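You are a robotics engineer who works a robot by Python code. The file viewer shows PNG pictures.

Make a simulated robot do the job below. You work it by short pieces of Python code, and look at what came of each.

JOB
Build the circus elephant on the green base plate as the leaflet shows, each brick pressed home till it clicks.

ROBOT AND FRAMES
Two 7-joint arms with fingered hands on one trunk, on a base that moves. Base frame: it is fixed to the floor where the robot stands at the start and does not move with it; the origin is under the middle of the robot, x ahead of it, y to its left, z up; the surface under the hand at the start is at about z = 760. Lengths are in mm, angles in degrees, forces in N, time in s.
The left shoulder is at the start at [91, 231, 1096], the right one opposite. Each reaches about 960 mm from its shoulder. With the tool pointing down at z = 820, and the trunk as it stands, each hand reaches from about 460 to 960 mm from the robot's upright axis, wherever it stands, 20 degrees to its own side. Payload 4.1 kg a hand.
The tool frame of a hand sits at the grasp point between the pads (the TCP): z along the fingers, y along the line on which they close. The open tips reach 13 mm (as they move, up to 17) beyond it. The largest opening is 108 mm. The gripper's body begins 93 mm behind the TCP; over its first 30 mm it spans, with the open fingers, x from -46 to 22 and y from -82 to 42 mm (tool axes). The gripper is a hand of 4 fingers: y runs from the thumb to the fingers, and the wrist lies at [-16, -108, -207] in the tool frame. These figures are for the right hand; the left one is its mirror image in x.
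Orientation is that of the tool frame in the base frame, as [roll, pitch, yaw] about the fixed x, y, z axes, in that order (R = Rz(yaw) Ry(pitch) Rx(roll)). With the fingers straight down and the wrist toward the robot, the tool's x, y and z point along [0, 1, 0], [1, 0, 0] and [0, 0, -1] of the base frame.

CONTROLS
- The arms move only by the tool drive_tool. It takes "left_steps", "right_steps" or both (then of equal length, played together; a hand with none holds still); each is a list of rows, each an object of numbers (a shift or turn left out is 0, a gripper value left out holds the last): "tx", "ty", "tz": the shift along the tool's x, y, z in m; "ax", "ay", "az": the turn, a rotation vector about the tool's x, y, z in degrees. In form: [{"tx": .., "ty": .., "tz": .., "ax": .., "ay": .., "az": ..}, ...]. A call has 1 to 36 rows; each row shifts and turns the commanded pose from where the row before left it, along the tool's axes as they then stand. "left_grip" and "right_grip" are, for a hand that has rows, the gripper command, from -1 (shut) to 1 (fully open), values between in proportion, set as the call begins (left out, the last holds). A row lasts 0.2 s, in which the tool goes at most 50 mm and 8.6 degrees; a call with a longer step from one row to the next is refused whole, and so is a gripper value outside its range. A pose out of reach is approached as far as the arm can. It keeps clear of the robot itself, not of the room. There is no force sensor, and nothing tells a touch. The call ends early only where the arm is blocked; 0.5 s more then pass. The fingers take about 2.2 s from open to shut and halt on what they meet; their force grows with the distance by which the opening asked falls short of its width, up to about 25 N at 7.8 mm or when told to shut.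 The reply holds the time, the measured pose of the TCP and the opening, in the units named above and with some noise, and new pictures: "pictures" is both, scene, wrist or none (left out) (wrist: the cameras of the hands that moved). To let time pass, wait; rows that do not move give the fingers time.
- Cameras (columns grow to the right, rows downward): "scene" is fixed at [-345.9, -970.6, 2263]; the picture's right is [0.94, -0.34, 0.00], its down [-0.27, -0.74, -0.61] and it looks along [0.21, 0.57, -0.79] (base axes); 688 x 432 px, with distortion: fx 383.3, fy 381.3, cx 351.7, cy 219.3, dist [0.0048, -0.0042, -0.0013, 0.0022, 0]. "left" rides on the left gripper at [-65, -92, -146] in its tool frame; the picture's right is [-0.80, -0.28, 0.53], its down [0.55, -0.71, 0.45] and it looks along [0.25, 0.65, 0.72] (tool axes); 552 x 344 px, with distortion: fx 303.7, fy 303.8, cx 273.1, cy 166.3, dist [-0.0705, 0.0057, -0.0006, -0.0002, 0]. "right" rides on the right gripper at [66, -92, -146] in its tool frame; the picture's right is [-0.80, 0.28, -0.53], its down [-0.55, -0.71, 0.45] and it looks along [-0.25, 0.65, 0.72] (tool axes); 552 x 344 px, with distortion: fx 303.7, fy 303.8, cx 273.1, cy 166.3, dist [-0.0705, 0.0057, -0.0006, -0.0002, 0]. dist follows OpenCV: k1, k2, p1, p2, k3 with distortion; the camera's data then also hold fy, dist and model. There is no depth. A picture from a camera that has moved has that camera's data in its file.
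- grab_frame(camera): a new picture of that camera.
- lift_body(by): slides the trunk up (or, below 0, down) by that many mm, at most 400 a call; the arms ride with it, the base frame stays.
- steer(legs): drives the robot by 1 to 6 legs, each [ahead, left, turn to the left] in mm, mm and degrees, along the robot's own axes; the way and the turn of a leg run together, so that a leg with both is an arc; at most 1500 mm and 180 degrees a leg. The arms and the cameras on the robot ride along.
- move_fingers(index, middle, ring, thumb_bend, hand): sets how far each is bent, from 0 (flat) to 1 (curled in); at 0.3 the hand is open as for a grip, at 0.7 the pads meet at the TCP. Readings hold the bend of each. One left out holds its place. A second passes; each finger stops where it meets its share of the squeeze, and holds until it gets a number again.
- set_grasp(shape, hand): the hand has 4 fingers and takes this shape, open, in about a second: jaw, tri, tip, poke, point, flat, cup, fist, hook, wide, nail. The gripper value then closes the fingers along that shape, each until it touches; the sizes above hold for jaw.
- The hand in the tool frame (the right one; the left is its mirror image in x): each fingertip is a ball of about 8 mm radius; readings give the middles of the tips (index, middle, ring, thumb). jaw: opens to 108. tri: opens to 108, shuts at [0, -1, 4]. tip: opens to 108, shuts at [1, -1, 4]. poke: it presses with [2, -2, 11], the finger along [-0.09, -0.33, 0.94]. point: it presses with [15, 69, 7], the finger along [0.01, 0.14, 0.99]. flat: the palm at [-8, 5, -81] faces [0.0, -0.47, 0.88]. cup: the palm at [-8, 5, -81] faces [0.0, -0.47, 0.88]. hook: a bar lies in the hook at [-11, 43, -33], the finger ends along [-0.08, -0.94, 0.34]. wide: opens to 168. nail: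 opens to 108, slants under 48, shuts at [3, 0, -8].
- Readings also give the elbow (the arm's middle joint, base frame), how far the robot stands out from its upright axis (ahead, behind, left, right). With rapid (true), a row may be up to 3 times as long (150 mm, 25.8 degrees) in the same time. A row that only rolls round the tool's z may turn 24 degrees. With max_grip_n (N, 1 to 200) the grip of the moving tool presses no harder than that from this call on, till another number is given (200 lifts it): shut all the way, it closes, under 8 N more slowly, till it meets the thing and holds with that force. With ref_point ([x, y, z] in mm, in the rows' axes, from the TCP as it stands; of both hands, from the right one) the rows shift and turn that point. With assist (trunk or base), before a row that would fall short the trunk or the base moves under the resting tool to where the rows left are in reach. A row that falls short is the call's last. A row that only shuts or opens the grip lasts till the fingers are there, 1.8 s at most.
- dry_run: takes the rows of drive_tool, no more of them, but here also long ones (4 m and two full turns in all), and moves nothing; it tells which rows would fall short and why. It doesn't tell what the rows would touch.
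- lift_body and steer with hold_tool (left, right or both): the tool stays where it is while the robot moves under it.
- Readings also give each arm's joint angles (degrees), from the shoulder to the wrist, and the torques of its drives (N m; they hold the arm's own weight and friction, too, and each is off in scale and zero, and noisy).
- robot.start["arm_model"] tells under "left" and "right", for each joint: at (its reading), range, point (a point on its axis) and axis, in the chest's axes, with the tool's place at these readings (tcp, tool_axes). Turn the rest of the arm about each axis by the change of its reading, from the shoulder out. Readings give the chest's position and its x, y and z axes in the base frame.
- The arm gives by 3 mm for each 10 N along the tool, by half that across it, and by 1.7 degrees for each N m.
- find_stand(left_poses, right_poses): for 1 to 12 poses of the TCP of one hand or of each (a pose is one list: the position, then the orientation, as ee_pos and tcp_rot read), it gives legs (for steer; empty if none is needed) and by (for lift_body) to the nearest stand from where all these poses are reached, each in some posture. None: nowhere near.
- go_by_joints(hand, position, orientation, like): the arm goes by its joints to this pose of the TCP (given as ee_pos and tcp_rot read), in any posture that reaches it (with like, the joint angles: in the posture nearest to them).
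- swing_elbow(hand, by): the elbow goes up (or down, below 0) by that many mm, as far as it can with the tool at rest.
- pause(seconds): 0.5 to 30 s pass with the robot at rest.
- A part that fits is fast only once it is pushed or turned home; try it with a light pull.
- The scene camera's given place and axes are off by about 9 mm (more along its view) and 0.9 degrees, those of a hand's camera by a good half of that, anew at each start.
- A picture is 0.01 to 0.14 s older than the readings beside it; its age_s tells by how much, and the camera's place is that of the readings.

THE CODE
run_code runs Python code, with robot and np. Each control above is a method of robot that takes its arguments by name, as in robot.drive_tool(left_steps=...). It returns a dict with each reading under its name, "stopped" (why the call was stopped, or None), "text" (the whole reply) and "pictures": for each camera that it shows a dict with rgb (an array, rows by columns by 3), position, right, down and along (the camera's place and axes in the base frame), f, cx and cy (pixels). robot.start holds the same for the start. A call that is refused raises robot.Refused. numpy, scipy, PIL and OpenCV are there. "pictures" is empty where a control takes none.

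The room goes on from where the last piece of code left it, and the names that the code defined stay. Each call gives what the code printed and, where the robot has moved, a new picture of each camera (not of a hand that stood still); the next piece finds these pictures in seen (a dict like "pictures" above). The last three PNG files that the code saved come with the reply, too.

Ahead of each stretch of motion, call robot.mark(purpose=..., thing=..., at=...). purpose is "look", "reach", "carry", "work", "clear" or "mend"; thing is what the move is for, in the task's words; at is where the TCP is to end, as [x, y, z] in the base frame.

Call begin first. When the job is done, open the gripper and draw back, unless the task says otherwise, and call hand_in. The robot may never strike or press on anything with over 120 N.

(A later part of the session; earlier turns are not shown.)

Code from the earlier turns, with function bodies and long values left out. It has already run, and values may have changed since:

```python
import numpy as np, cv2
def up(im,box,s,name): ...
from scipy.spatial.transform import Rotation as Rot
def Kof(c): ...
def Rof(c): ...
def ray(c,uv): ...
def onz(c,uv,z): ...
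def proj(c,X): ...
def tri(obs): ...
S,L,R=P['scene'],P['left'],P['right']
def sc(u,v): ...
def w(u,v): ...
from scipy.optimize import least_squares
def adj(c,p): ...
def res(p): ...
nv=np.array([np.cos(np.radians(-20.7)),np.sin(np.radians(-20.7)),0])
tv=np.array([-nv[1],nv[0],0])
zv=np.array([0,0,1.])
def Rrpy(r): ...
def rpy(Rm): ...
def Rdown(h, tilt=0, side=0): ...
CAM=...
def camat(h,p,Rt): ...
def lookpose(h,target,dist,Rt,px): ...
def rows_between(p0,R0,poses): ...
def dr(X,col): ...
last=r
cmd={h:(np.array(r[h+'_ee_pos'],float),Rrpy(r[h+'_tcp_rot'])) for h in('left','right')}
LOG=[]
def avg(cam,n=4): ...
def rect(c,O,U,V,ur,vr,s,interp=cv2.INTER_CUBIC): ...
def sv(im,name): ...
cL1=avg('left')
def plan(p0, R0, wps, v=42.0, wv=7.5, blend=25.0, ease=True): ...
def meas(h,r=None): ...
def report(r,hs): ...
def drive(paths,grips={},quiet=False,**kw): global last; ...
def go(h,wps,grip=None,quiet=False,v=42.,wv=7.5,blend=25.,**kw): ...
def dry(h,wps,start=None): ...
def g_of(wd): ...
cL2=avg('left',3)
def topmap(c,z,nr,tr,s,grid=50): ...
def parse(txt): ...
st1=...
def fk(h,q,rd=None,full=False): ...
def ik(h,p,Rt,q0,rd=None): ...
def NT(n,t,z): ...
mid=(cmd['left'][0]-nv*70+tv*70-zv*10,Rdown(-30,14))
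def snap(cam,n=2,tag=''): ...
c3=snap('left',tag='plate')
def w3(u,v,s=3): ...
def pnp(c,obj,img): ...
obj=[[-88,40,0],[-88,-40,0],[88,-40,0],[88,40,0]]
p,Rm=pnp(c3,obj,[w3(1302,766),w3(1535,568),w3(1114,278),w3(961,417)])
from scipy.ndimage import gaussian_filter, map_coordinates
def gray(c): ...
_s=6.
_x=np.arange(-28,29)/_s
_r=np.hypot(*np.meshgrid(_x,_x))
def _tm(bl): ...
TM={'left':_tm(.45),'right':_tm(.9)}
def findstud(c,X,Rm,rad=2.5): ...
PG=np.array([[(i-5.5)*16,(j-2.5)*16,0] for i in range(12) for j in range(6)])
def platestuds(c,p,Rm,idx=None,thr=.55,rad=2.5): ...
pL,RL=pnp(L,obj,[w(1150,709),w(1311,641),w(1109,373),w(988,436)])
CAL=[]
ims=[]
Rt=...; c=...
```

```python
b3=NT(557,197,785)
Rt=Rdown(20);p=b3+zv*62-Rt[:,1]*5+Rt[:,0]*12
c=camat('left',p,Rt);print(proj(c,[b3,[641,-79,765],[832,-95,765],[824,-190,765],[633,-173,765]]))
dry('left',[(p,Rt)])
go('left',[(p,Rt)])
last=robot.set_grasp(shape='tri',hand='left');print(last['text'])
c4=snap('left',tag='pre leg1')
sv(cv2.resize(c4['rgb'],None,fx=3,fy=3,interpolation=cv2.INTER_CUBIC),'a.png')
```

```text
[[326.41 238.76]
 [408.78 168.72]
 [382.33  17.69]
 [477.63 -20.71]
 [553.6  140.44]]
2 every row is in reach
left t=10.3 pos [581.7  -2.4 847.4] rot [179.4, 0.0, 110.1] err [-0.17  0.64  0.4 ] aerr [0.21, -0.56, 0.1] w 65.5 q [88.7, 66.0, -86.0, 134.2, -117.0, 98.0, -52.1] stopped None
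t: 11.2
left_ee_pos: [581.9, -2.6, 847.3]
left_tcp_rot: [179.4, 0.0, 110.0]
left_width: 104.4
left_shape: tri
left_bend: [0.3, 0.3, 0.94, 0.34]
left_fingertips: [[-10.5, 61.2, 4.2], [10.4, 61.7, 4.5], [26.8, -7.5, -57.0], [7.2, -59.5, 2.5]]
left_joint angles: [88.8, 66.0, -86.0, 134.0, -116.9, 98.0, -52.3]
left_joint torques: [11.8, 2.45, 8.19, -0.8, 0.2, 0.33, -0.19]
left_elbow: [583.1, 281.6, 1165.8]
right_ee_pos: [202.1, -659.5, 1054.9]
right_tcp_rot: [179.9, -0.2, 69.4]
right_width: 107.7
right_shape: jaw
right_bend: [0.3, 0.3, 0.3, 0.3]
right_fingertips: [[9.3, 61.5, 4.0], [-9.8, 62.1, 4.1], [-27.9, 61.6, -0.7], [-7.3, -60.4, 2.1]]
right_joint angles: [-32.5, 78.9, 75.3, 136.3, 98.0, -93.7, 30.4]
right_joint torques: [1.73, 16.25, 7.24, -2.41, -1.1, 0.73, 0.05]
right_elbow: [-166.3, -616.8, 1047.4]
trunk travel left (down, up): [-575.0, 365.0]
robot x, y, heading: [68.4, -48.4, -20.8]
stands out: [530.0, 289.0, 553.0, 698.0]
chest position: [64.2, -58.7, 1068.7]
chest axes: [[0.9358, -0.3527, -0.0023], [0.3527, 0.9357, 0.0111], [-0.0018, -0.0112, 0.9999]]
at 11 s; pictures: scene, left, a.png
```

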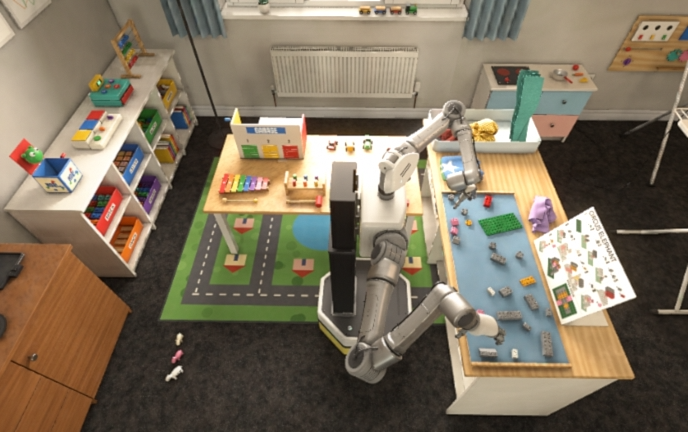

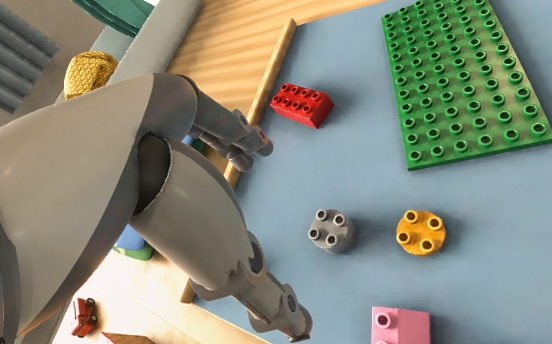

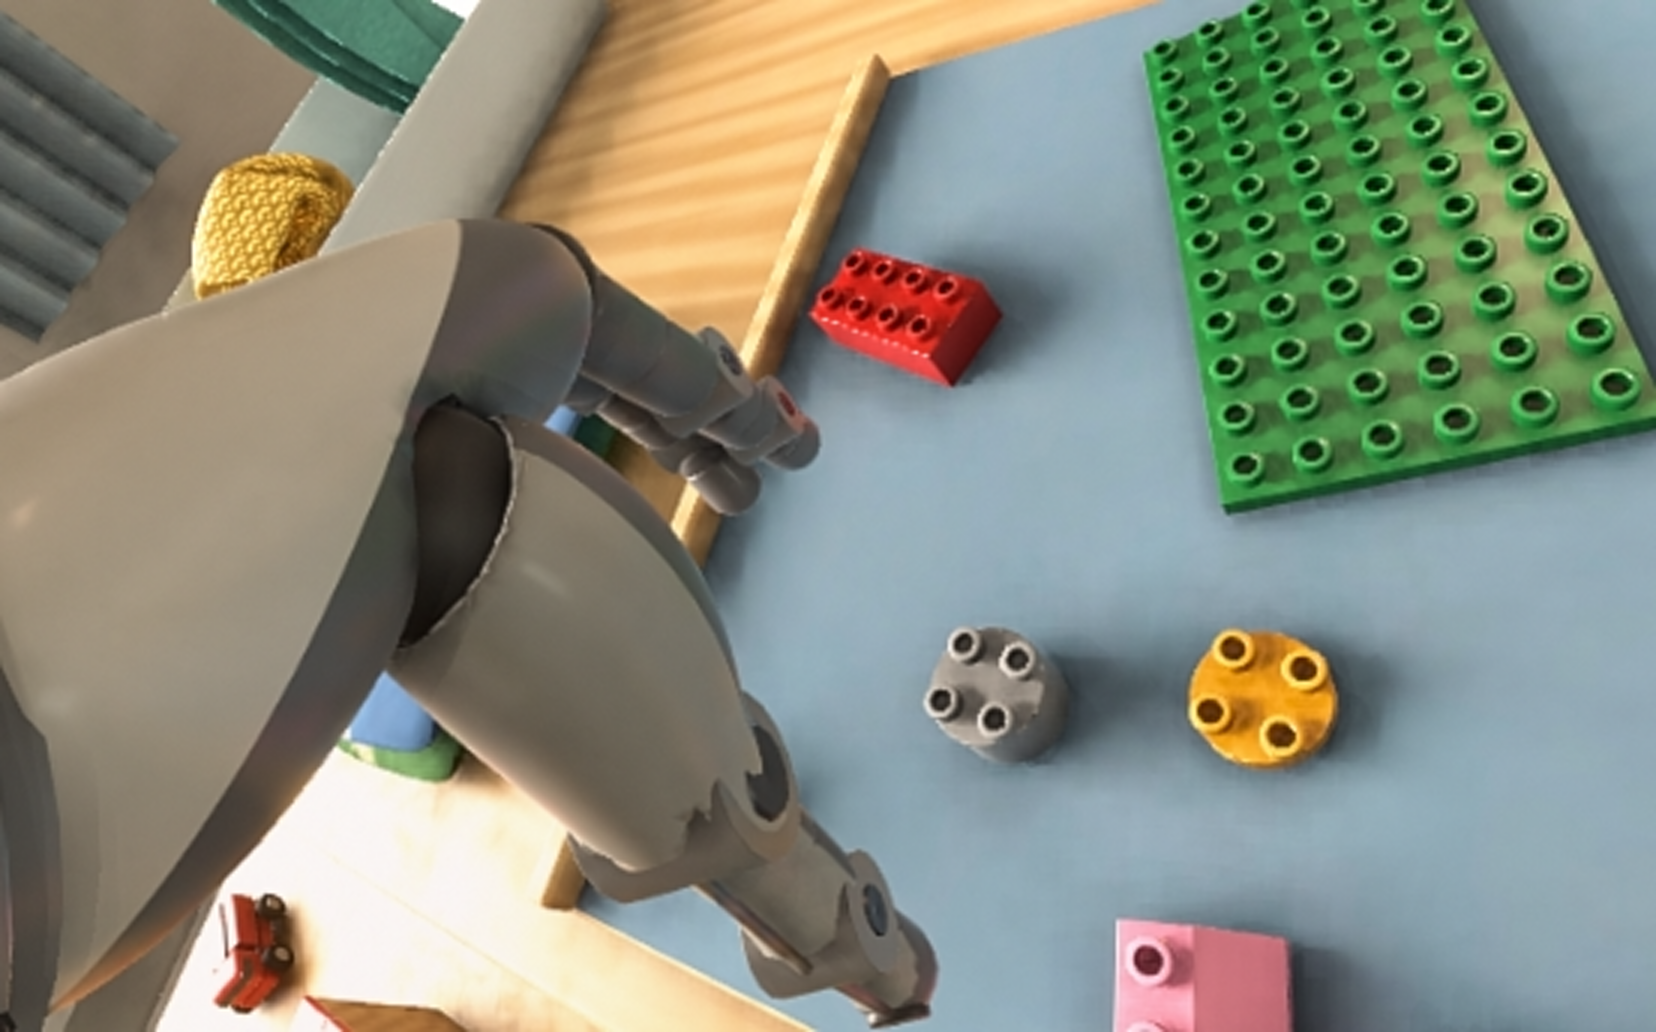

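```python
pp,RR=pnp(c4,[[-88,40,0],[-88,-40,0],[88,40,0],[-72,-40,0]],[w3(1245,465),w3(1615,385),w3(1163,48),w3(1591,330)])
for it in range(2):
    o,u=platestuds(c4,pp,RR);pp,RR=pnp(c4,o,u)
print(len(o),pp,rpy(RR),np.std(proj(c4,o@RR.T+pp)-u,0));CAL.append((c4,o,u))
pt,Rt=meas('left',c4['rd']);print(Rt.T@(c4['position']-pt),np.degrees(Rot.from_matrix((Rof(c4)@Rt).T@CAM['left']['R']).as_rotvec()))
def Rz(a): return Rot.from_euler('z',a,degrees=True).as_matrix()
def cadj(c,d):
    # d: shift (tool axes, mm) and turn (camera axes, deg) of the true camera against the given one
    c2=dict(c);h=c['name'];Rt=Rof(c).T@CAM[h]['R']
    c2['position']=np.array(c['position'])+Rt@d[:3]
    c2['right'],c2['down'],c2['along']=Rot.from_rotvec(np.radians(d[3:6])).as_matrix()@Rof(c);return c2
def res(x):
    o=[]
    for c,ob,u in CAL:
        o+=list(((proj(cadj(c,x[:6]),(ob*x[10])@Rz(x[9]).T+x[6:9])-u)/.3).ravel())
    return np.r_[o,x[:3]/4,x[3:6]/.4,(x[10]-1)/.01]
s=least_squares(res,np.r_[np.zeros(6),731.6,-132.4,774,-4.4,1]);print(s.x,s.x[10],np.std(s.fun)*.3,np.sqrt(np.diag(np.linalg.inv(s.jac.T@s.jac))))
def grid(a,b): return np.array([[(i-(a-1)/2)*16,(j-(b-1)/2)*16,0] for i in range(a) for j in range(b)])
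def fit4(c,obj,uv,z0):
    X=onz(c,uv,z0);m=X.mean(0);obj=np.array(obj,float);a=obj-obj.mean(0);b=X-m
    yaw=np.degrees(np.arctan2((a[:,0]*b[:,1]-a[:,1]*b[:,0]).sum(),(a[:,:2]*b[:,:2]).sum()))
    x=np.r_[m-Rz(yaw)@obj.mean(0),yaw]
    for it in range(2):
        uu=[findstud(c,x[:3]+Rz(x[3])@q,np.eye(3)) for q in obj]
        uv=np.array([u if sc_>.5 else v for (u,sc_),v in zip(uu,uv)])
        s=least_squares(lambda x:(proj(c,obj@Rz(x[3]).T+x[:3])-uv).ravel(),x);x=s.x
    return x,np.std(s.fun),[round(a[1],2) for a in uu],uv
c=cadj(c4,s.x[:6])
G22=[[-8,-8,0],[8,-8,0],[8,8,0],[-8,8,0]]
print(fit4(c,G22,[w3(994,718),w3(1017,657),w3(964,642),w3(941,701)],790))
print(fit4(c,G22,[w3(1281,735),w3(1304,668),w3(1233,648),w3(1210,711)],780))
```

```text
65 [ 731.54 -129.32  774.15] [ 0.06  0.12 -4.42] [0.07 0.06]
[ -63.74  -91.17 -146.06] [ 0.05  0.22 -0.07]
[   1.23   -3.65   -0.77   -0.57   -0.24   -0.79  728.7  -132.51  773.5    -5.43    1.01] 1.0060754854966962 0.11046079353397427 [0.49 0.64 3.99 0.17 0.17 0.2  0.26 0.71 3.98 0.31 0.  ]
(array([597.6 , -10.67, 788.15, -28.93]), np.float64(0.04640301969978204), [0.97, 0.96, 0.96, 0.96], array([[330.93, 239.2 ],
       [338.62, 219.27],
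       [320.61, 213.92],
       [312.99, 232.88]]))
(array([585.36, -72.89, 775.16, -31.25]), np.float64(0.05619355311094375), [0.97, 0.98, 0.98, 0.97], array([[426.4 , 244.62],
       [433.91, 222.45],
       [410.42, 215.73],
       [402.82, 236.59]]))
at 11 s; pictures: none, as the robot has not moved
```

```python
np.set_printoptions(suppress=True,precision=3,linewidth=170)
print(s.x,np.sqrt(np.diag(np.linalg.inv(s.jac.T@s.jac))))
CAM['left']['p']=np.array([-65.3,-91.8,-145.4])
def tool_of(c):
    h=c['name'];Rt=Rof(c).T@CAM[h]['R'];return np.array(c['position'])-Rt@CAM[h]['p'],Rt
cL2['rd']={'left_fingertips':[[-8.5, 33.0, 4.3], [10.2, 32.0, 3.8], [27.4, 31.9, 0.0], [3.2, -31.9, 2.7]]}
def tipview(cs,d,box=(210,110,330,344),z=5):
    ims=[]
    for c0 in cs:
        pt,Rt=tool_of(c0);c=cadj(c0,d);h=c0['name']
        im=np.clip(cv2.resize(c['rgb'].astype(np.float32),None,fx=z,fy=z,interpolation=cv2.INTER_CUBIC)*1.2,0,255).astype(np.uint8)
        for f in c0['rd'][h+'_fingertips']:
            X=pt+Rt@np.array(f);dd=X-c['position'];dd/=np.linalg.norm(dd);a=np.cross(dd,zv);a/=np.linalg.norm(a);b=np.cross(dd,a)
            for th in np.arange(0,6.28,.15):
                u=proj(c,X+8*(a*np.cos(th)+b*np.sin(th)))[0];cv2.circle(im,(int((u[0]+.5)*z),int((u[1]+.5)*z)),1,(255,0,0),-1)
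        ims.append(im[box[1]*z:box[3]*z,box[0]*z:box[2]*z])
    return np.hstack(ims)
sv(tipview((cL2,c3,c4),s.x[:6]),'a.png')
```

```text
[   1.233   -3.646   -0.772   -0.571   -0.24    -0.791  728.699 -132.508  773.496   -5.431    1.006] [0.49  0.64  3.994 0.172 0.172 0.2   0.258 0.706 3.984 0.307 0.001]
at 11 s; pictures: a.png
```

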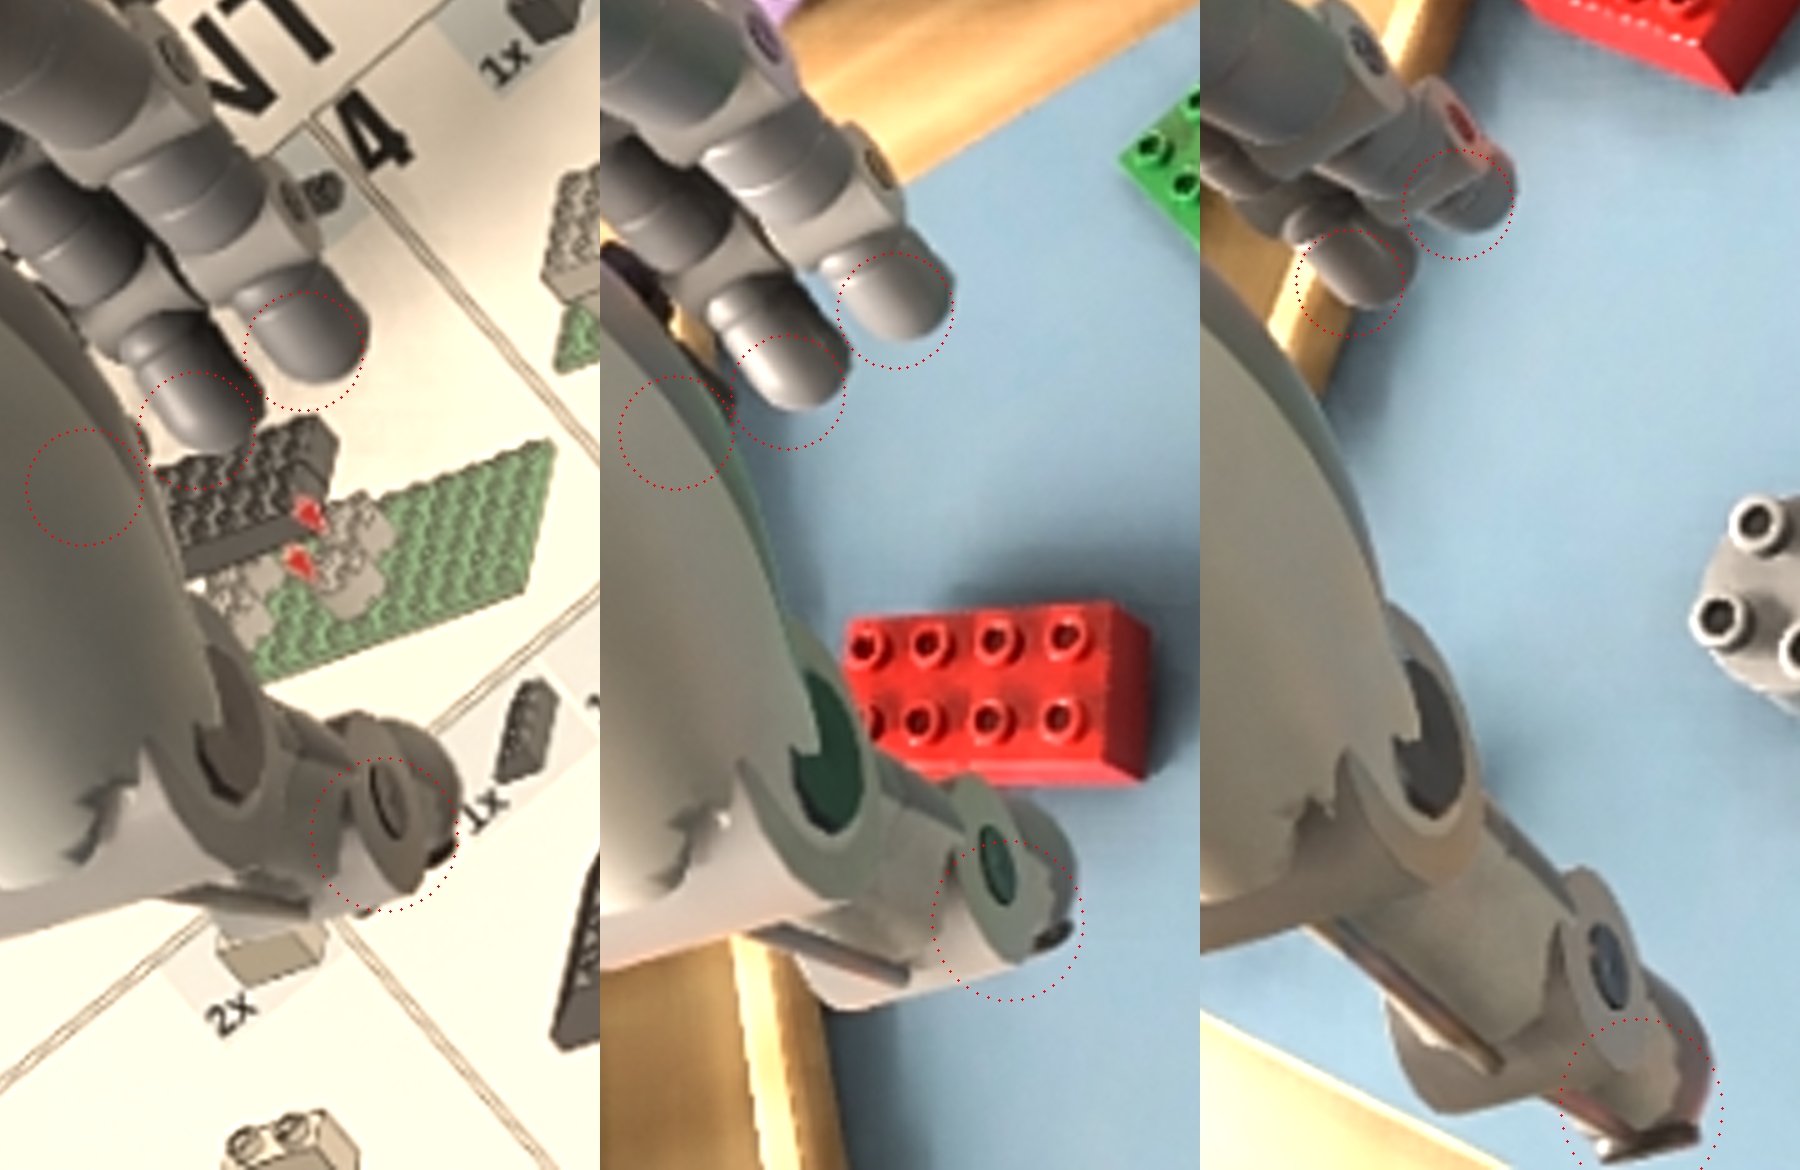

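```python
def tp(u,v): return np.array([210+(u+.5)/5-.5,110+(v+.5)/5-.5])
TIPS=[(cL2,0,tp(315,330),1.5),(cL2,1,tp(209,398),1.5),(cL2,3,tp(386,791),3),(c3,0,tp(302,288),1.5),(c3,1,tp(199,359),1.5),(c3,3,tp(407,866),3),(c4,0,tp(267,181),1.5),(c4,1,tp(166,258),1.5),(c4,3,tp(437,1070),4)]
def res(x,tips=True):
    o=[]
    for k,(c,ob,u) in enumerate(CAL):
        e=x[11+6*k:17+6*k];c2=cadj(c,x[:6]+e)
        o+=list(((proj(c2,(ob*x[10])@Rz(x[9]).T+x[6:9])-u)/.3).ravel())+list(e[:3]/.4)+list(e[3:]/.06)
    o+=list(x[:3]/4)+list(x[3:6]/.4)+[(x[10]-1)/.002]
    if tips:
      for c,k,uv,sg in TIPS:
        pt,Rt=tool_of(c);o+=list((proj(cadj(c,x[:6]),pt+Rt@np.array(c['rd']['left_fingertips'][k]))[0]-uv)/sg)
    return np.array(o)
for tips in(False,True):
    s=least_squares(res,np.r_[np.zeros(6),731.6,-132.4,774,-4.4,1,np.zeros(6*len(CAL))],args=(tips,));print(s.x[:11],np.sqrt(np.diag(np.linalg.inv(s.jac.T@s.jac)))[:11]);print(s.x[11:].reshape(-1,6))
print(s.fun[-18:].reshape(-1,2))
DC={'left':s.x[:6].copy(),'right':np.zeros(6)};PL=s.x[6:10].copy()
c=cadj(c4,DC['left'])
leg=fit4(c,G22,[w3(994,718),w3(1017,657),w3(964,642),w3(941,701)],790);print(leg)
print(fit4(c,G22,[w3(1281,735),w3(1304,668),w3(1233,648),w3(1210,711)],780))
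for c0 in (c3,c4):
    pt,Rt=tool_of(c0);print(pt-c0['cmd']['left'][0],np.degrees(Rot.from_matrix(Rt@c0['cmd']['left'][1].T).as_rotvec()))
```

```text
[   1.148   -4.487   -0.175   -0.148   -0.087   -0.148  727.353 -131.06   774.19    -4.655    1.001] [1.104 1.312 3.999 0.215 0.19  0.272 1.163 1.373 4.046 0.383 0.002]
[[-0.12  -0.095 -0.318 -0.013 -0.013  0.001]
 [ 0.32   0.201  0.36   0.043  0.034 -0.026]
 [-0.189 -0.15  -0.045 -0.033 -0.023  0.022]]
[   1.481   -5.997   -2.285    0.054    0.078    0.119  726.248 -129.685  776.199   -4.281    1.002] [0.89  0.842 1.127 0.151 0.143 0.187 0.9   0.666 1.315 0.261 0.002]
[[-0.335 -0.179 -0.325 -0.016 -0.032  0.01 ]
 [ 0.353  0.2    0.344  0.043  0.039 -0.027]
 [-0.092  0.031 -0.02  -0.034 -0.009  0.021]]
[[-0.235 -0.593]
 [-0.363  0.494]
 [-0.034  0.5  ]
 [ 0.461 -0.344]
 [-0.092  0.69 ]
 [ 0.012  1.106]
 [ 0.433 -0.109]
 [-0.531 -0.215]
 [-0.005 -0.32 ]]
(array([593.63 , -10.323, 789.135, -27.766]), np.float64(0.036277437982632846), [0.97, 0.96, 0.96, 0.96], array([[330.934, 239.198],
       [338.624, 219.275],
       [320.615, 213.919],
       [312.994, 232.882]]))
(array([582.566, -72.873, 776.47 , -30.093]), np.float64(0.05407461608800191), [0.97, 0.98, 0.98, 0.98], array([[426.396, 244.622],
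       [433.912, 222.452],
       [410.422, 215.733],
       [402.82 , 236.588]]))
[-0.829  2.481  0.588] [ 0.117 -0.309  0.082]
[-0.346  2.686  1.147] [ 0.396 -0.442  0.076]
at 11 s; pictures: none, as the robot has not moved
```

```python
np.set_printoptions(suppress=True,precision=2,linewidth=170)
BIAS={'left':(np.zeros(3),np.eye(3)),'right':(np.zeros(3),np.eye(3))}
def upd(h,c=None,show=True):
    if c is None: c=robot.grab_frame(camera=h)['pictures'][h];c['name']=h
    p,Rt=tool_of(c);BIAS[h]=(p-cmd[h][0],Rt@cmd[h][1].T)
    if show: print(' true',h,p,rpy(Rt),'bias',BIAS[h][0],np.degrees(Rot.from_matrix(BIAS[h][1]).as_rotvec()))
    return p,Rt
def gox(h,wps,**kw):
    b,B=BIAS[h];return go(h,[(np.array(p)-b,B.T@Rm) for p,Rm in wps],**kw)
def grip(h,g,rows=1,**kw):
    r=drive({h:[cmd[h]]*rows},{h:g},quiet=True,**kw);print(' grip',h,r['t'],'w',r[h+'_width'],r[h+'_fingertips'],r['stopped']);return r
def big(c,box=None,z=3,name='a.png',gain=1.):
    im=c['rgb'].astype(np.float32)
    if box: im=im[box[1]:box[3],box[0]:box[2]]
    im=cv2.resize(im,None,fx=z,fy=z,interpolation=cv2.INTER_CUBIC)*gain
    if name: sv(im,name)
    return im
upd('left',c4)
Rg=Rdown(5);pg=np.array([*leg[0][:2],783.5])-Rg[:,1]*1.0-Rg[:,0]*0.5
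robot.mark(purpose='reach',thing='grey round brick (leg 1)',at=pg.tolist())
gox('left',[(pg+zv*28,Rg),(pg,Rg)],grip=g_of(56),v=16,blend=10)
c5=snap('left',tag='around leg1');upd('left',c5);print(pg,last['left_fingertips'])
c=cadj(c5,DC['left']);uv=proj(c,np.array(G22)@Rz(leg[0][3]).T+leg[0][:3]);print(fit4(c,G22,uv,789))
big(c5,(200,60,552,344),4)
```

```text
true left [581.53  -0.35 848.15] [179.45  -0.22 110.08] bias [-0.35  2.69  1.15] [ 0.4  -0.44  0.08]
left t=13.0 pos [591.7 -12.6 783.6] rot [-179.6, 0.1, 94.9] err [-1.32  0.99  1.25] aerr [0.26, -0.05, -0.03] w 55.3 q [82.1, 65.9, -90.1, 133.1, -130.6, 86.1, -63.2] stopped None
 true left [592.46 -11.95 782.08] [-179.72    0.14   94.94] bias [-0.56  1.64 -0.28] [ 0.23 -0.17  0.02]
[592.68 -10.91 783.5 ] [[-9.0, 36.0, 3.8], [9.9, 34.9, 3.9], [27.8, -7.8, -59.6], [2.6, -35.3, 3.6]]
(array([593.56, -10.52, 788.93, -27.93]), np.float64(0.024757010751815564), [0.95, 0.96, 0.95, 0.89], array([[272.61, 227.56],
       [277.82, 201.41],
       [256.43, 201.65],
       [250.76, 226.44]]))
at 13 s; pictures: scene, left, a.png
```

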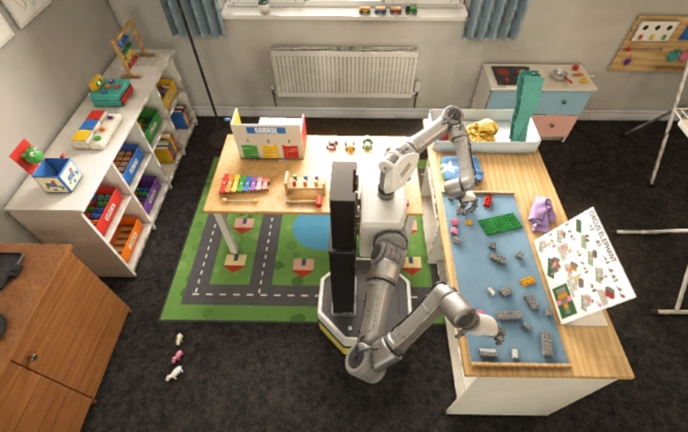

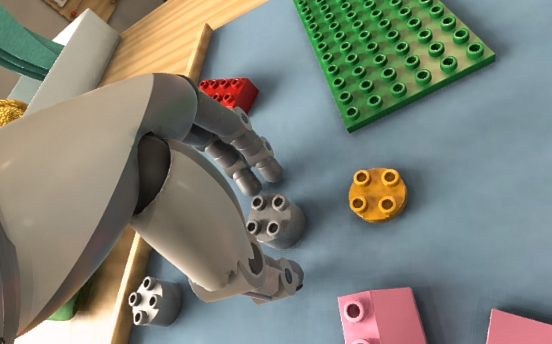

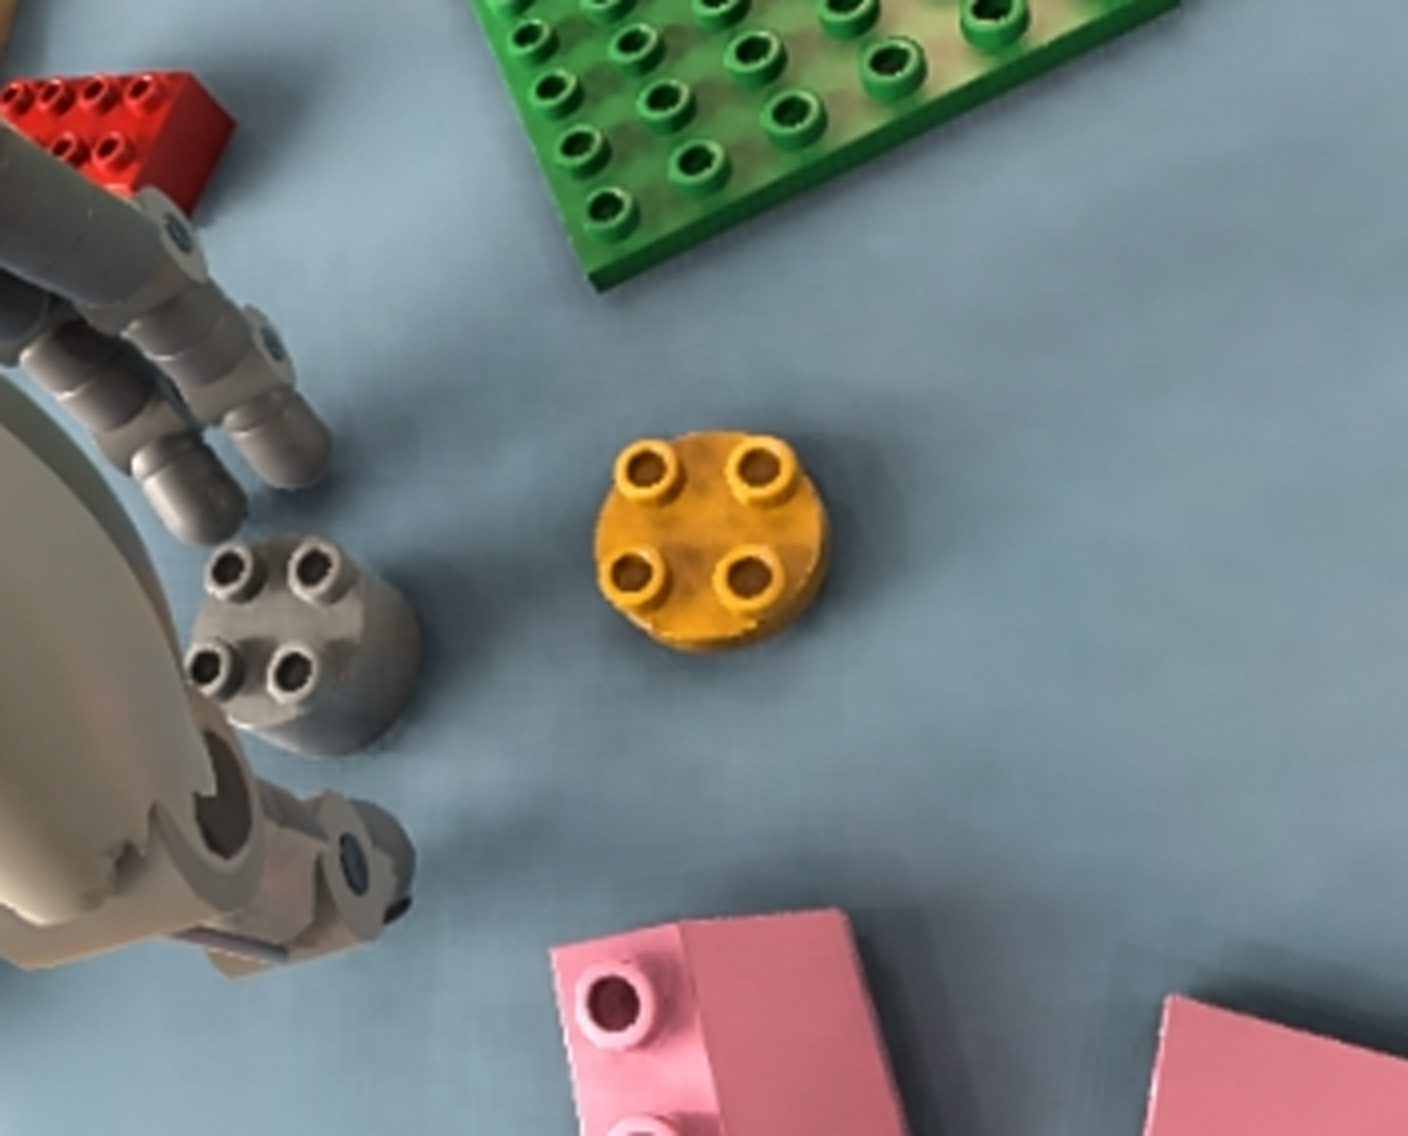

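```python
grip('left',-1)
c6=snap('left',tag='held leg1');upd('left',c6)
c=cadj(c6,DC['left']);uv=proj(c,np.array(G22)@Rz(leg[0][3]).T+leg[0][:3]);print(fit4(c,G22,uv,789))
print(last['left_joint torques'],last['left_bend'])
big(c6,(200,140,360,300),7)
```

```text
grip left 14.7 w 18.7 [[-9.6, 16.6, 4.7], [9.1, 14.0, 5.0], [27.8, -7.8, -59.6], [1.4, -21.7, 2.7]] None
 true left [593.09 -11.08 784.3 ] [-179.7     0.11   94.88] bias [0.07 2.52 1.94] [ 0.26 -0.15 -0.04]
(array([591.73, -12.1 , 791.45, -28.17]), np.float64(0.342116982575639), [0.94, 0.94, 0.93, 0.45], array([[277.14, 229.15],
       [282.07, 202.89],
       [260.3 , 203.34],
       [253.72, 227.82]]))
[10.8, 2.44, 7.53, -0.27, 0.19, -0.72, -0.27] [0.63, 0.65, 0.95, 0.61]
at 15 s; pictures: scene, left, a.png
```

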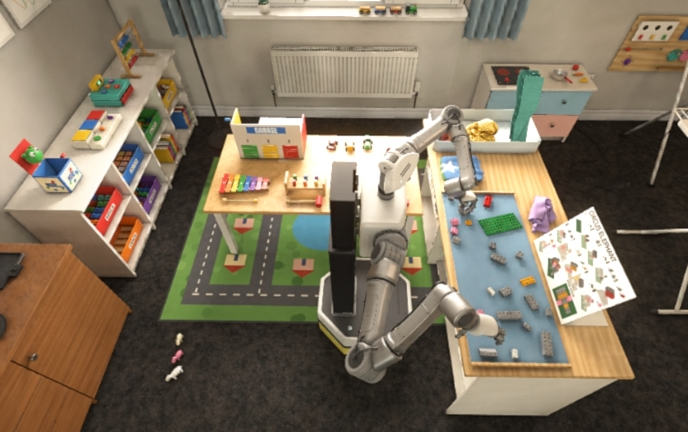

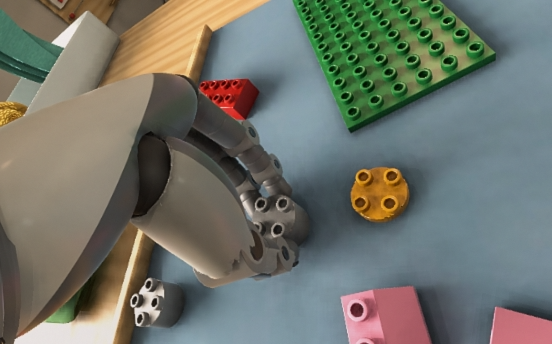

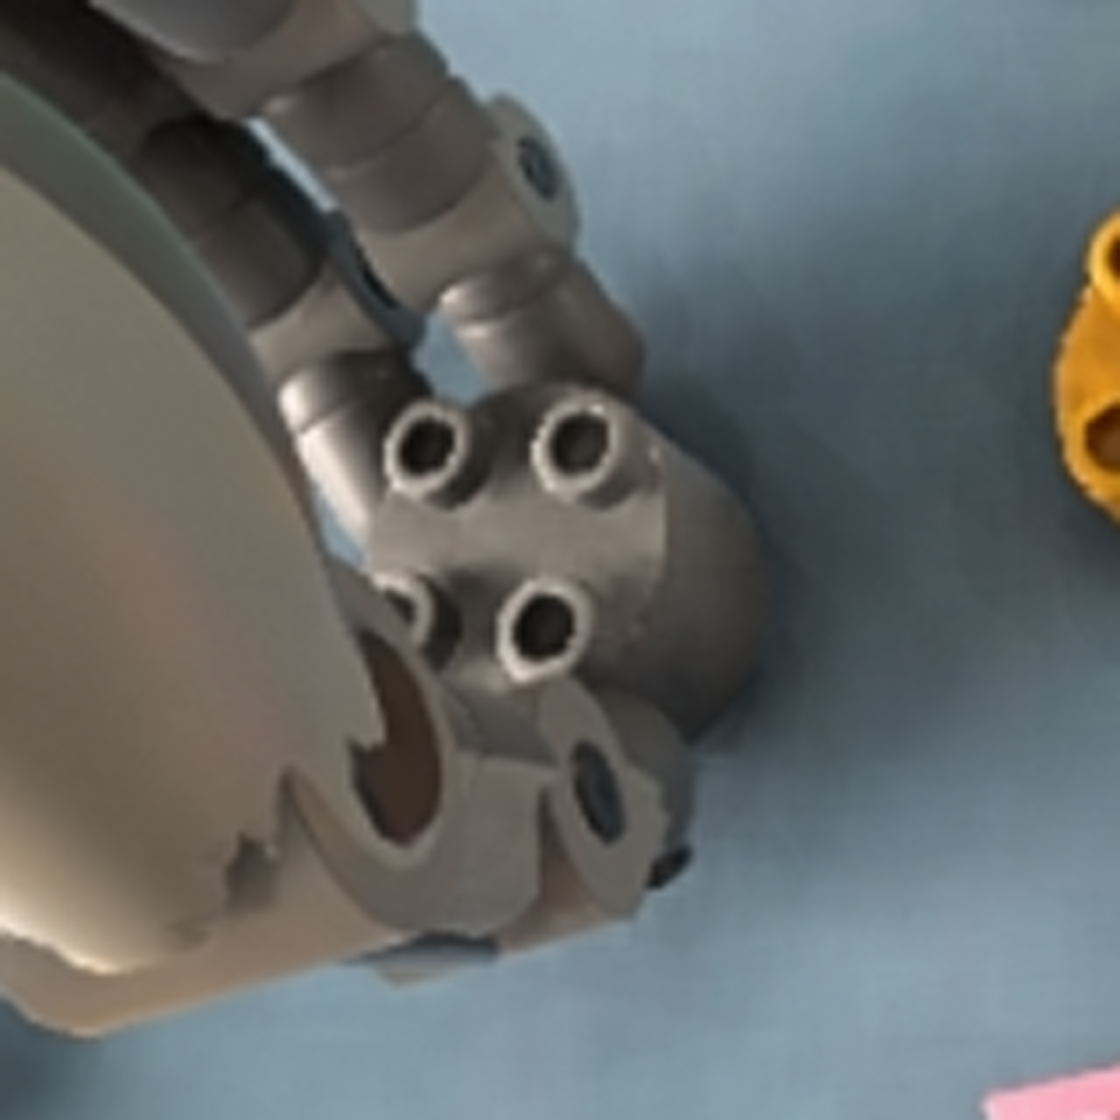

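```python
SH=3.6;GAP=0.1
class Brick:
    # frame: origin at the middle of the underside; a studs along x, b along y; slope falls toward +x
    def __init__(s,a,b,h=19.2,kind='box',sh=None,gap=None,lip=3.6):
        sh=SH if sh is None else sh;gap=GAP if gap is None else gap
        s.a,s.b,s.h,s.kind,s.sh=a,b,h,kind,sh;X=a*8-gap;Y=b*8-gap;s.X,s.Y=X,Y
        st=grid(a,b);st[:,2]=h+sh
        if kind=='slope': st=st[st[:,0]<0]
        s.studs=st;E=[]
        if kind=='round':
            th=np.linspace(0,2*np.pi,48,endpoint=False);s.planes=[(np.array([np.cos(t),np.sin(t),0]),X) for t in th]+[(zv,h),(-zv,0)]
            for z in(0,h):
                for t in th: E.append(([X*np.cos(t),X*np.sin(t),z],[-np.sin(t),np.cos(t),0]))
        else:
            pr=[(-X,0),(X,0),(X,h),(-X,h)] if kind=='box' else [(-X,0),(X,0),(X,lip),(0,h),(-X,h)]
            s.planes=[(np.array([0,1.,0]),Y),(np.array([0,-1.,0]),Y)];segs=[]
            for k in range(len(pr)):
                p,q=pr[k],pr[(k+1)%len(pr)];n=np.array([q[1]-p[1],0,p[0]-q[0]],float);n/=np.linalg.norm(n);s.planes.append((n,n@[p[0],0,p[1]]))
                segs+=[((p[0],y,p[1]),(q[0],y,q[1])) for y in(-Y,Y)]+[((p[0],-Y,p[1]),(p[0],Y,p[1]))]
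            for p,q in segs:
                p=np.array(p,float);q=np.array(q,float);l=np.linalg.norm(q-p);m=int((l-2)/2)
                for t in np.linspace(1.8/l,1-1.8/l,max(m,1)): E.append((p+t*(q-p),(q-p)/l))
        s.P=np.array([e[0] for e in E],float);s.T=np.array([e[1] for e in E],float)
        s.N=np.array([p[0] for p in s.planes],float);s.D=np.array([p[1] for p in s.planes],float)
    def edges(s,eye):
        if s.kind!='round': return s.P,s.T
        d=np.hypot(*eye[:2]);Pp=[s.P];T=[s.T]
        if d>s.X*1.2:
            for sg in(-1,1):
                t=np.arctan2(eye[1],eye[0])+sg*np.arccos(s.X/d);zs=np.arange(2,s.h-1,2.)
                Pp.append(np.c_[0*zs+s.X*np.cos(t),0*zs+s.X*np.sin(t),zs]);T.append(np.tile(zv,(len(zs),1)))
        return np.vstack(Pp),np.vstack(T)
    def hides(s,Pp,eye,mg=-0.15,smg=1.0):
        # is the way from the points to the eye blocked by this brick (its own frame)?
        d=eye-Pp;den=d@s.N.T;num=(s.D+mg)-Pp@s.N.T
        with np.errstate(all='ignore'): t=num/den
        lo=np.where(den<0,t,-np.inf).max(1);hi=np.where(den>0,t,np.inf).min(1)
        hid=(np.maximum(lo,0)<np.minimum(hi,1))
        if smg is not None:
            for z in np.linspace(s.h+.01,s.h+s.sh-.05,4):
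                tt=(z-Pp[:,2])/d[:,2];q=Pp+tt[:,None]*d
                hid|=(tt>0)&(np.linalg.norm(q[:,None,:2]-s.studs[None,:,:2],axis=2).min(1)<4.7+smg)
        return hid
def samp(c,uv):
    if 'f3' not in c: c['f3']=np.stack([gaussian_filter(c['rgb'][...,k].astype(np.float32),0.5 if c['name']=='left' else 0.6) for k in range(3)],-1)
    uv=uv.astype(np.float32);return cv2.remap(c['f3'],uv[...,0],uv[...,1],cv2.INTER_CUBIC,borderMode=cv2.BORDER_REPLICATE)
def inmask(mask,uv):
    ok=(uv[:,0]>3)&(uv[:,0]<548)&(uv[:,1]>3)&(uv[:,1]<340)
    if mask is not None: ok&=~mask[np.clip(np.round(uv[:,1]).astype(int),0,343),np.clip(np.round(uv[:,0]).astype(int),0,551)]
    return ok
def observe(c,B,p,Rm,mask=None,others=(),rng=2.5,srad=2.,gmin=5.,sthr=.75):
    eye=Rm.T@(c['position']-p);Pp,T=B.edges(eye);vis=~B.hides(Pp,eye)
    W=Pp@Rm.T+p;SW=B.studs@Rm.T+p;sv_=np.ones(len(SW),bool)
    for Bo,po,Ro in others:
        e=Ro.T@(c['position']-po);vis&=~Bo.hides((W-po)@Ro,e,mg=-0.3)
        sv_&=~Bo.hides((SW-po)@Ro,e,mg=2.5,smg=3.)
    uv=proj(c,W);vis&=inmask(mask,uv);Pp,T,uv,W=Pp[vis],T[vis],uv[vis],W[vis]
    eo=None
    if len(Pp):
        t2=proj(c,W+0.5*T@Rm.T)-uv;t2/=np.linalg.norm(t2,axis=1,keepdims=True)+1e-9;n=np.c_[-t2[:,1],t2[:,0]]
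        ds=np.arange(-rng-.5,rng+.51,.25)
        pr=np.mean([samp(c,uv[:,None]+n[:,None]*ds[None,:,None]+k*t2[:,None]) for k in(-1,0,1)],0)
        g=np.linalg.norm(pr[:,4:]-pr[:,:-4],axis=2)/np.sqrt(3);dd=ds[2:-2]
        pk=np.zeros_like(g,bool);pk[:,1:-1]=(g[:,1:-1]>=g[:,2:])&(g[:,1:-1]>g[:,:-2])
        scv=np.where(pk,np.sqrt(g)*np.exp(-.5*(dd/(rng*.7))**2),0);k=scv.argmax(1);i=np.arange(len(k));k=np.clip(k,1,len(dd)-2)
        a,b,c_=g[i,k-1],g[i,k],g[i,k+1];off=dd[k]+.25*.5*(a-c_)/np.minimum(a-2*b+c_,-1e-6)
        ok=(scv.max(1)>0)&(b>gmin*(1 if c['name']=='left' else .5))
        eo=(Pp[ok],(uv+n*off[:,None])[ok],n[ok],np.minimum(b[ok]/(20 if c['name']=='left' else 10),1))
    so=[];su=[];m=inmask(mask,proj(c,SW))
    for k in range(len(SW)):
        if sv_[k] and m[k]:
            u,q=findstud(c,SW[k],Rm,srad)
            if q>sthr: so.append(B.studs[k]);su.append(u)
    return eo,(np.array(so).reshape(-1,3),np.array(su).reshape(-1,2))
def fitpose(views,B,p,Rm,sig=(5,5,5,3,3,10),others=(),rngs=(4,2.5,1.5,1.5),verbose=True,esig=.45,**kw):
    # views: list of (camera, mask); the prior sits at the first guess (world axes), turning about the brick's middle
    ctr=np.array([0,0,B.h/2]);c0=p+Rm@ctr;R0=Rm;x=np.zeros(6);sig=np.array(sig,float)
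    def pose(x):
        Rn=Rot.from_rotvec(np.radians(x[3:])).as_matrix()@R0;return c0+x[:3]-Rn@ctr,Rn
    for it,rng in enumerate(rngs):
        pn,Rn=pose(x);obs=[observe(c,B,pn,Rn,m,others,rng,srad=3.5 if it==0 else 1.5,**kw) for c,m in views]
        def f(x,parts=False):
            pn,Rn=pose(x);e=[np.zeros(0)];s_=[np.zeros(0)]
            for (c,m),(eo,so) in zip(views,obs):
                k=1 if c['name']=='left' else 1.5
                if eo is not None and len(eo[0]): e.append(((proj(c,eo[0]@Rn.T+pn)-eo[1])*eo[2]).sum(1)*eo[3]/(esig*k)/(1 if it else 3))
                if len(so[0]): s_.append((proj(c,so[0]@Rn.T+pn)-so[1]).ravel()/(.12*k)/(1 if it else 3))
            e=np.concatenate(e);s_=np.concatenate(s_)
            if parts: return e,s_
            rb=lambda r,k:np.sign(r)*k*np.sqrt(np.log1p((r/k)**2))
            return np.r_[rb(e,1.),rb(s_,2.5),x/sig]
        s=least_squares(f,x,diff_step=None);x=s.x
    pn,Rn=pose(x);e,s_=f(x,True);sd=np.sqrt(np.diag(np.linalg.inv(s.jac.T@s.jac)))
    if verbose: print(f' fit p {pn} rpy {rpy(Rn)} sd {sd} edges {len(e)} med {np.median(abs(e))*esig if len(e) else 0:.2f} studs {len(s_)//2} rms {np.sqrt(np.mean(s_**2))*.12 if len(s_) else 0:.2f}')
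    fitpose.obs=obs;fitpose.sd=sd;fitpose.cost=s.cost
    return pn,Rn
def overlay(c,items,z=7,pad=18,obs=None,mask=None,gain=1.,box=None):
    if box is None:
        uv=np.vstack([proj(c,np.vstack([B.P,B.studs])@Rm.T+p) for B,p,Rm in items[:1]])
        box=[int(max(0,uv[:,0].min()-pad)),int(max(0,uv[:,1].min()-pad)),int(min(552,uv[:,0].max()+pad)),int(min(344,uv[:,1].max()+pad))]
    im=np.clip(big(c,box,z,None,gain),0,255).astype(np.uint8).copy()
    def dot(u,col,r=1): cv2.circle(im,(int(round((u[0]-box[0]+.5)*z-.5)),int(round((u[1]-box[1]+.5)*z-.5))),r,col,-1)
    for k,(B,p,Rm) in enumerate(items):
        eye=Rm.T@(c['position']-p);Pp,T=B.edges(eye);col=[(255,0,0),(0,255,255),(255,255,0)][min(k,2)]
        for u in proj(c,Pp[~B.hides(Pp,eye,smg=0)]@Rm.T+p): dot(u,col)
        for u in proj(c,B.studs@Rm.T+p): dot(u,col,2)
    if obs is not None and obs[0] is not None:
        for u in obs[0][1]: dot(u,(0,255,0))
    if mask is not None:
        m=cv2.resize(mask[box[1]:box[3],box[0]:box[2]].astype(np.uint8),None,fx=z,fy=z,interpolation=cv2.INTER_NEAREST)
        cs,_=cv2.findContours(m,cv2.RETR_LIST,cv2.CHAIN_APPROX_NONE);cv2.drawContours(im,cs,-1,(0,0,255),1)
    return im
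def hcat(ims):
    H=max(i.shape[0] for i in ims);return np.hstack([np.pad(i,((0,H-i.shape[0]),(0,4),(0,0))) for i in ims])
def C(c): 
    gray(c);samp(c,np.zeros((1,1,2)));return cadj(c,DC[c['name']])
# red brick: dimensions
k4=C(c4);k3=C(c3)
x,_,_,_=fit4(k4,[[-24,8,0],[24,8,0],[24,-8,0],[-24,-8,0]],[w3(853,262),w3(946,286),w3(919,324),w3(828,297)],789);print(x)
for sh in(3.2,3.6,4.0,4.4):
  for hh in (18.7,19.2,19.7):
    B=Brick(4,2,h=hh,sh=sh);pr,Rr=fitpose([(k4,None),(C(L),None)],B,np.array([x[0],x[1],789-hh-sh]),Rz(x[3]),sig=(5,5,5,.01,.01,5),verbose=False);print(sh,hh,pr,round(fitpose.cost,1),len(fitpose.obs[0][0][0])+len(fitpose.obs[1][0][0]))
for sh in(3.2,3.6,4.0,4.4):
  for hh in (5.4,6.4):
    B=Brick(12,6,h=hh,sh=sh);pr,Rr=fitpose([(k4,None)],B,np.array([PL[0],PL[1],PL[2]-hh-sh]),Rz(PL[3]),sig=(5,5,5,.5,.5,5),verbose=False,rngs=(2.5,1.5));print(sh,hh,pr,round(fitpose.cost,1),len(fitpose.obs[0][0][0]))
```

```text
[ 741.01   12.93  789.09 -132.03]
3.2 18.7 [742.25  12.55 765.32] 126.0 302
3.2 19.2 [742.11  12.6  765.14] 160.5 302
3.2 19.7 [742.11  12.61 764.68] 161.3 303
3.6 18.7 [742.1   12.62 765.31] 160.3 302
3.6 19.2 [742.08  12.65 764.89] 165.9 301
3.6 19.7 [742.12  12.65 764.36] 165.9 300
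4.0 18.7 [742.05  12.7  765.09] 166.9 302
4.0 19.2 [742.12  12.69 764.54] 166.6 302
4.0 19.7 [742.15  12.65 764.  ] 168.2 302
4.4 18.7 [741.7   12.8  765.31] 172.0 297
4.4 19.2 [742.1   12.71 764.25] 168.3 297
4.4 19.7 [742.19  12.64 763.6 ] 171.3 295
3.2 5.4 [ 725.75 -129.45  767.7 ] 185.2 258
3.2 6.4 [ 725.76 -129.45  766.69] 156.9 259
3.6 5.4 [ 725.74 -129.45  767.32] 142.3 258
3.6 6.4 [ 725.81 -129.47  766.25] 121.0 259
4.0 5.4 [ 725.73 -129.46  766.93] 112.5 258
4.0 6.4 [ 725.85 -129.49  765.82] 105.8 259
4.4 5.4 [ 725.74 -129.48  766.54] 102.6 258
4.4 6.4 [ 725.86 -129.5   765.42] 115.6 259
at 15 s; pictures: none, as the robot has not moved
```

```python
SH=4.0
B24=Brick(4,2);BPL=Brick(12,6,h=6.4);BR=Brick(2,2,kind='round');BRP=Brick(2,2,h=6.4,kind='round')
pr,Rr=fitpose([(k4,None)],B24,np.array([x[0],x[1],765.9]),Rz(x[3]),sig=(5,5,5,.01,.01,5));i1=overlay(k4,[(B24,pr,Rr)],z=7,obs=fitpose.obs[0],pad=8)
pl,Rl=fitpose([(k4,None)],BR,np.array([*leg[0][:2],765.9]),Rz(leg[0][3]),sig=(5,5,5,.01,.01,5));i2=overlay(k4,[(BR,pl,Rl)],z=7,obs=fitpose.obs[0],pad=8)
py,Ry=fitpose([(k4,None)],BRP,np.array([582.5,-72.9,765.9]),Rz(-30),sig=(5,5,5,.01,.01,5));i3=overlay(k4,[(BRP,py,Ry)],z=7,obs=fitpose.obs[0],pad=8)
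sv(hcat([i1,i2,i3]),'a.png')
def polymask(*polys):
    m=np.zeros((344,552),np.uint8)
    for pl_ in polys: cv2.fillPoly(m,[np.round(np.array(pl_)).astype(np.int32)],1)
    return m>0
def z7(pts): return [(200+u/7,140+v/7) for u,v in pts]
MT=polymask(z7([(-1400,-900),(100,100),(260,400),(340,560),(400,600),(450,680),(560,670),(680,700),(710,780),(700,900),(-1400,1400)]))
k6=C(c6)
ph,Rh=fitpose([(k6,MT)],BR,pl,Rl,sig=(5,5,5,5,5,10))
sv(overlay(k6,[(BR,ph,Rh)],z=12,obs=fitpose.obs[0],mask=MT,gain=1.5),'b.png')
pt,Rt=tool_of(c6);print('in hand',Rt.T@(ph-pt),rpy(Rt.T@Rh))
```

```text
fit p [742.29  13.55 764.7 ] rpy [   0.      0.   -131.91] sd [0.44 0.21 0.4  0.01 0.01 0.11] edges 146 med 0.17 studs 8 rms 0.12
 fit p [593.96  -9.97 765.09] rpy [  0.     0.   -27.75] sd [0.25 0.26 0.63 0.01 0.01 0.25] edges 57 med 0.22 studs 4 rms 0.05
 fit p [582.85 -72.8  765.22] rpy [  0.    -0.   -30.08] sd [0.18 0.06 0.55 0.01 0.01 0.21] edges 51 med 0.24 studs 4 rms 0.07
 fit p [592.79 -11.25 766.29] rpy [  0.08   0.09 -27.42] sd [0.57 0.36 0.75 0.35 0.51 0.26] edges 28 med 0.11 studs 3 rms 0.04
in hand [-0.11 -0.22 18.01] [-179.67    0.1   122.31]
at 15 s; pictures: a.png, b.png
```

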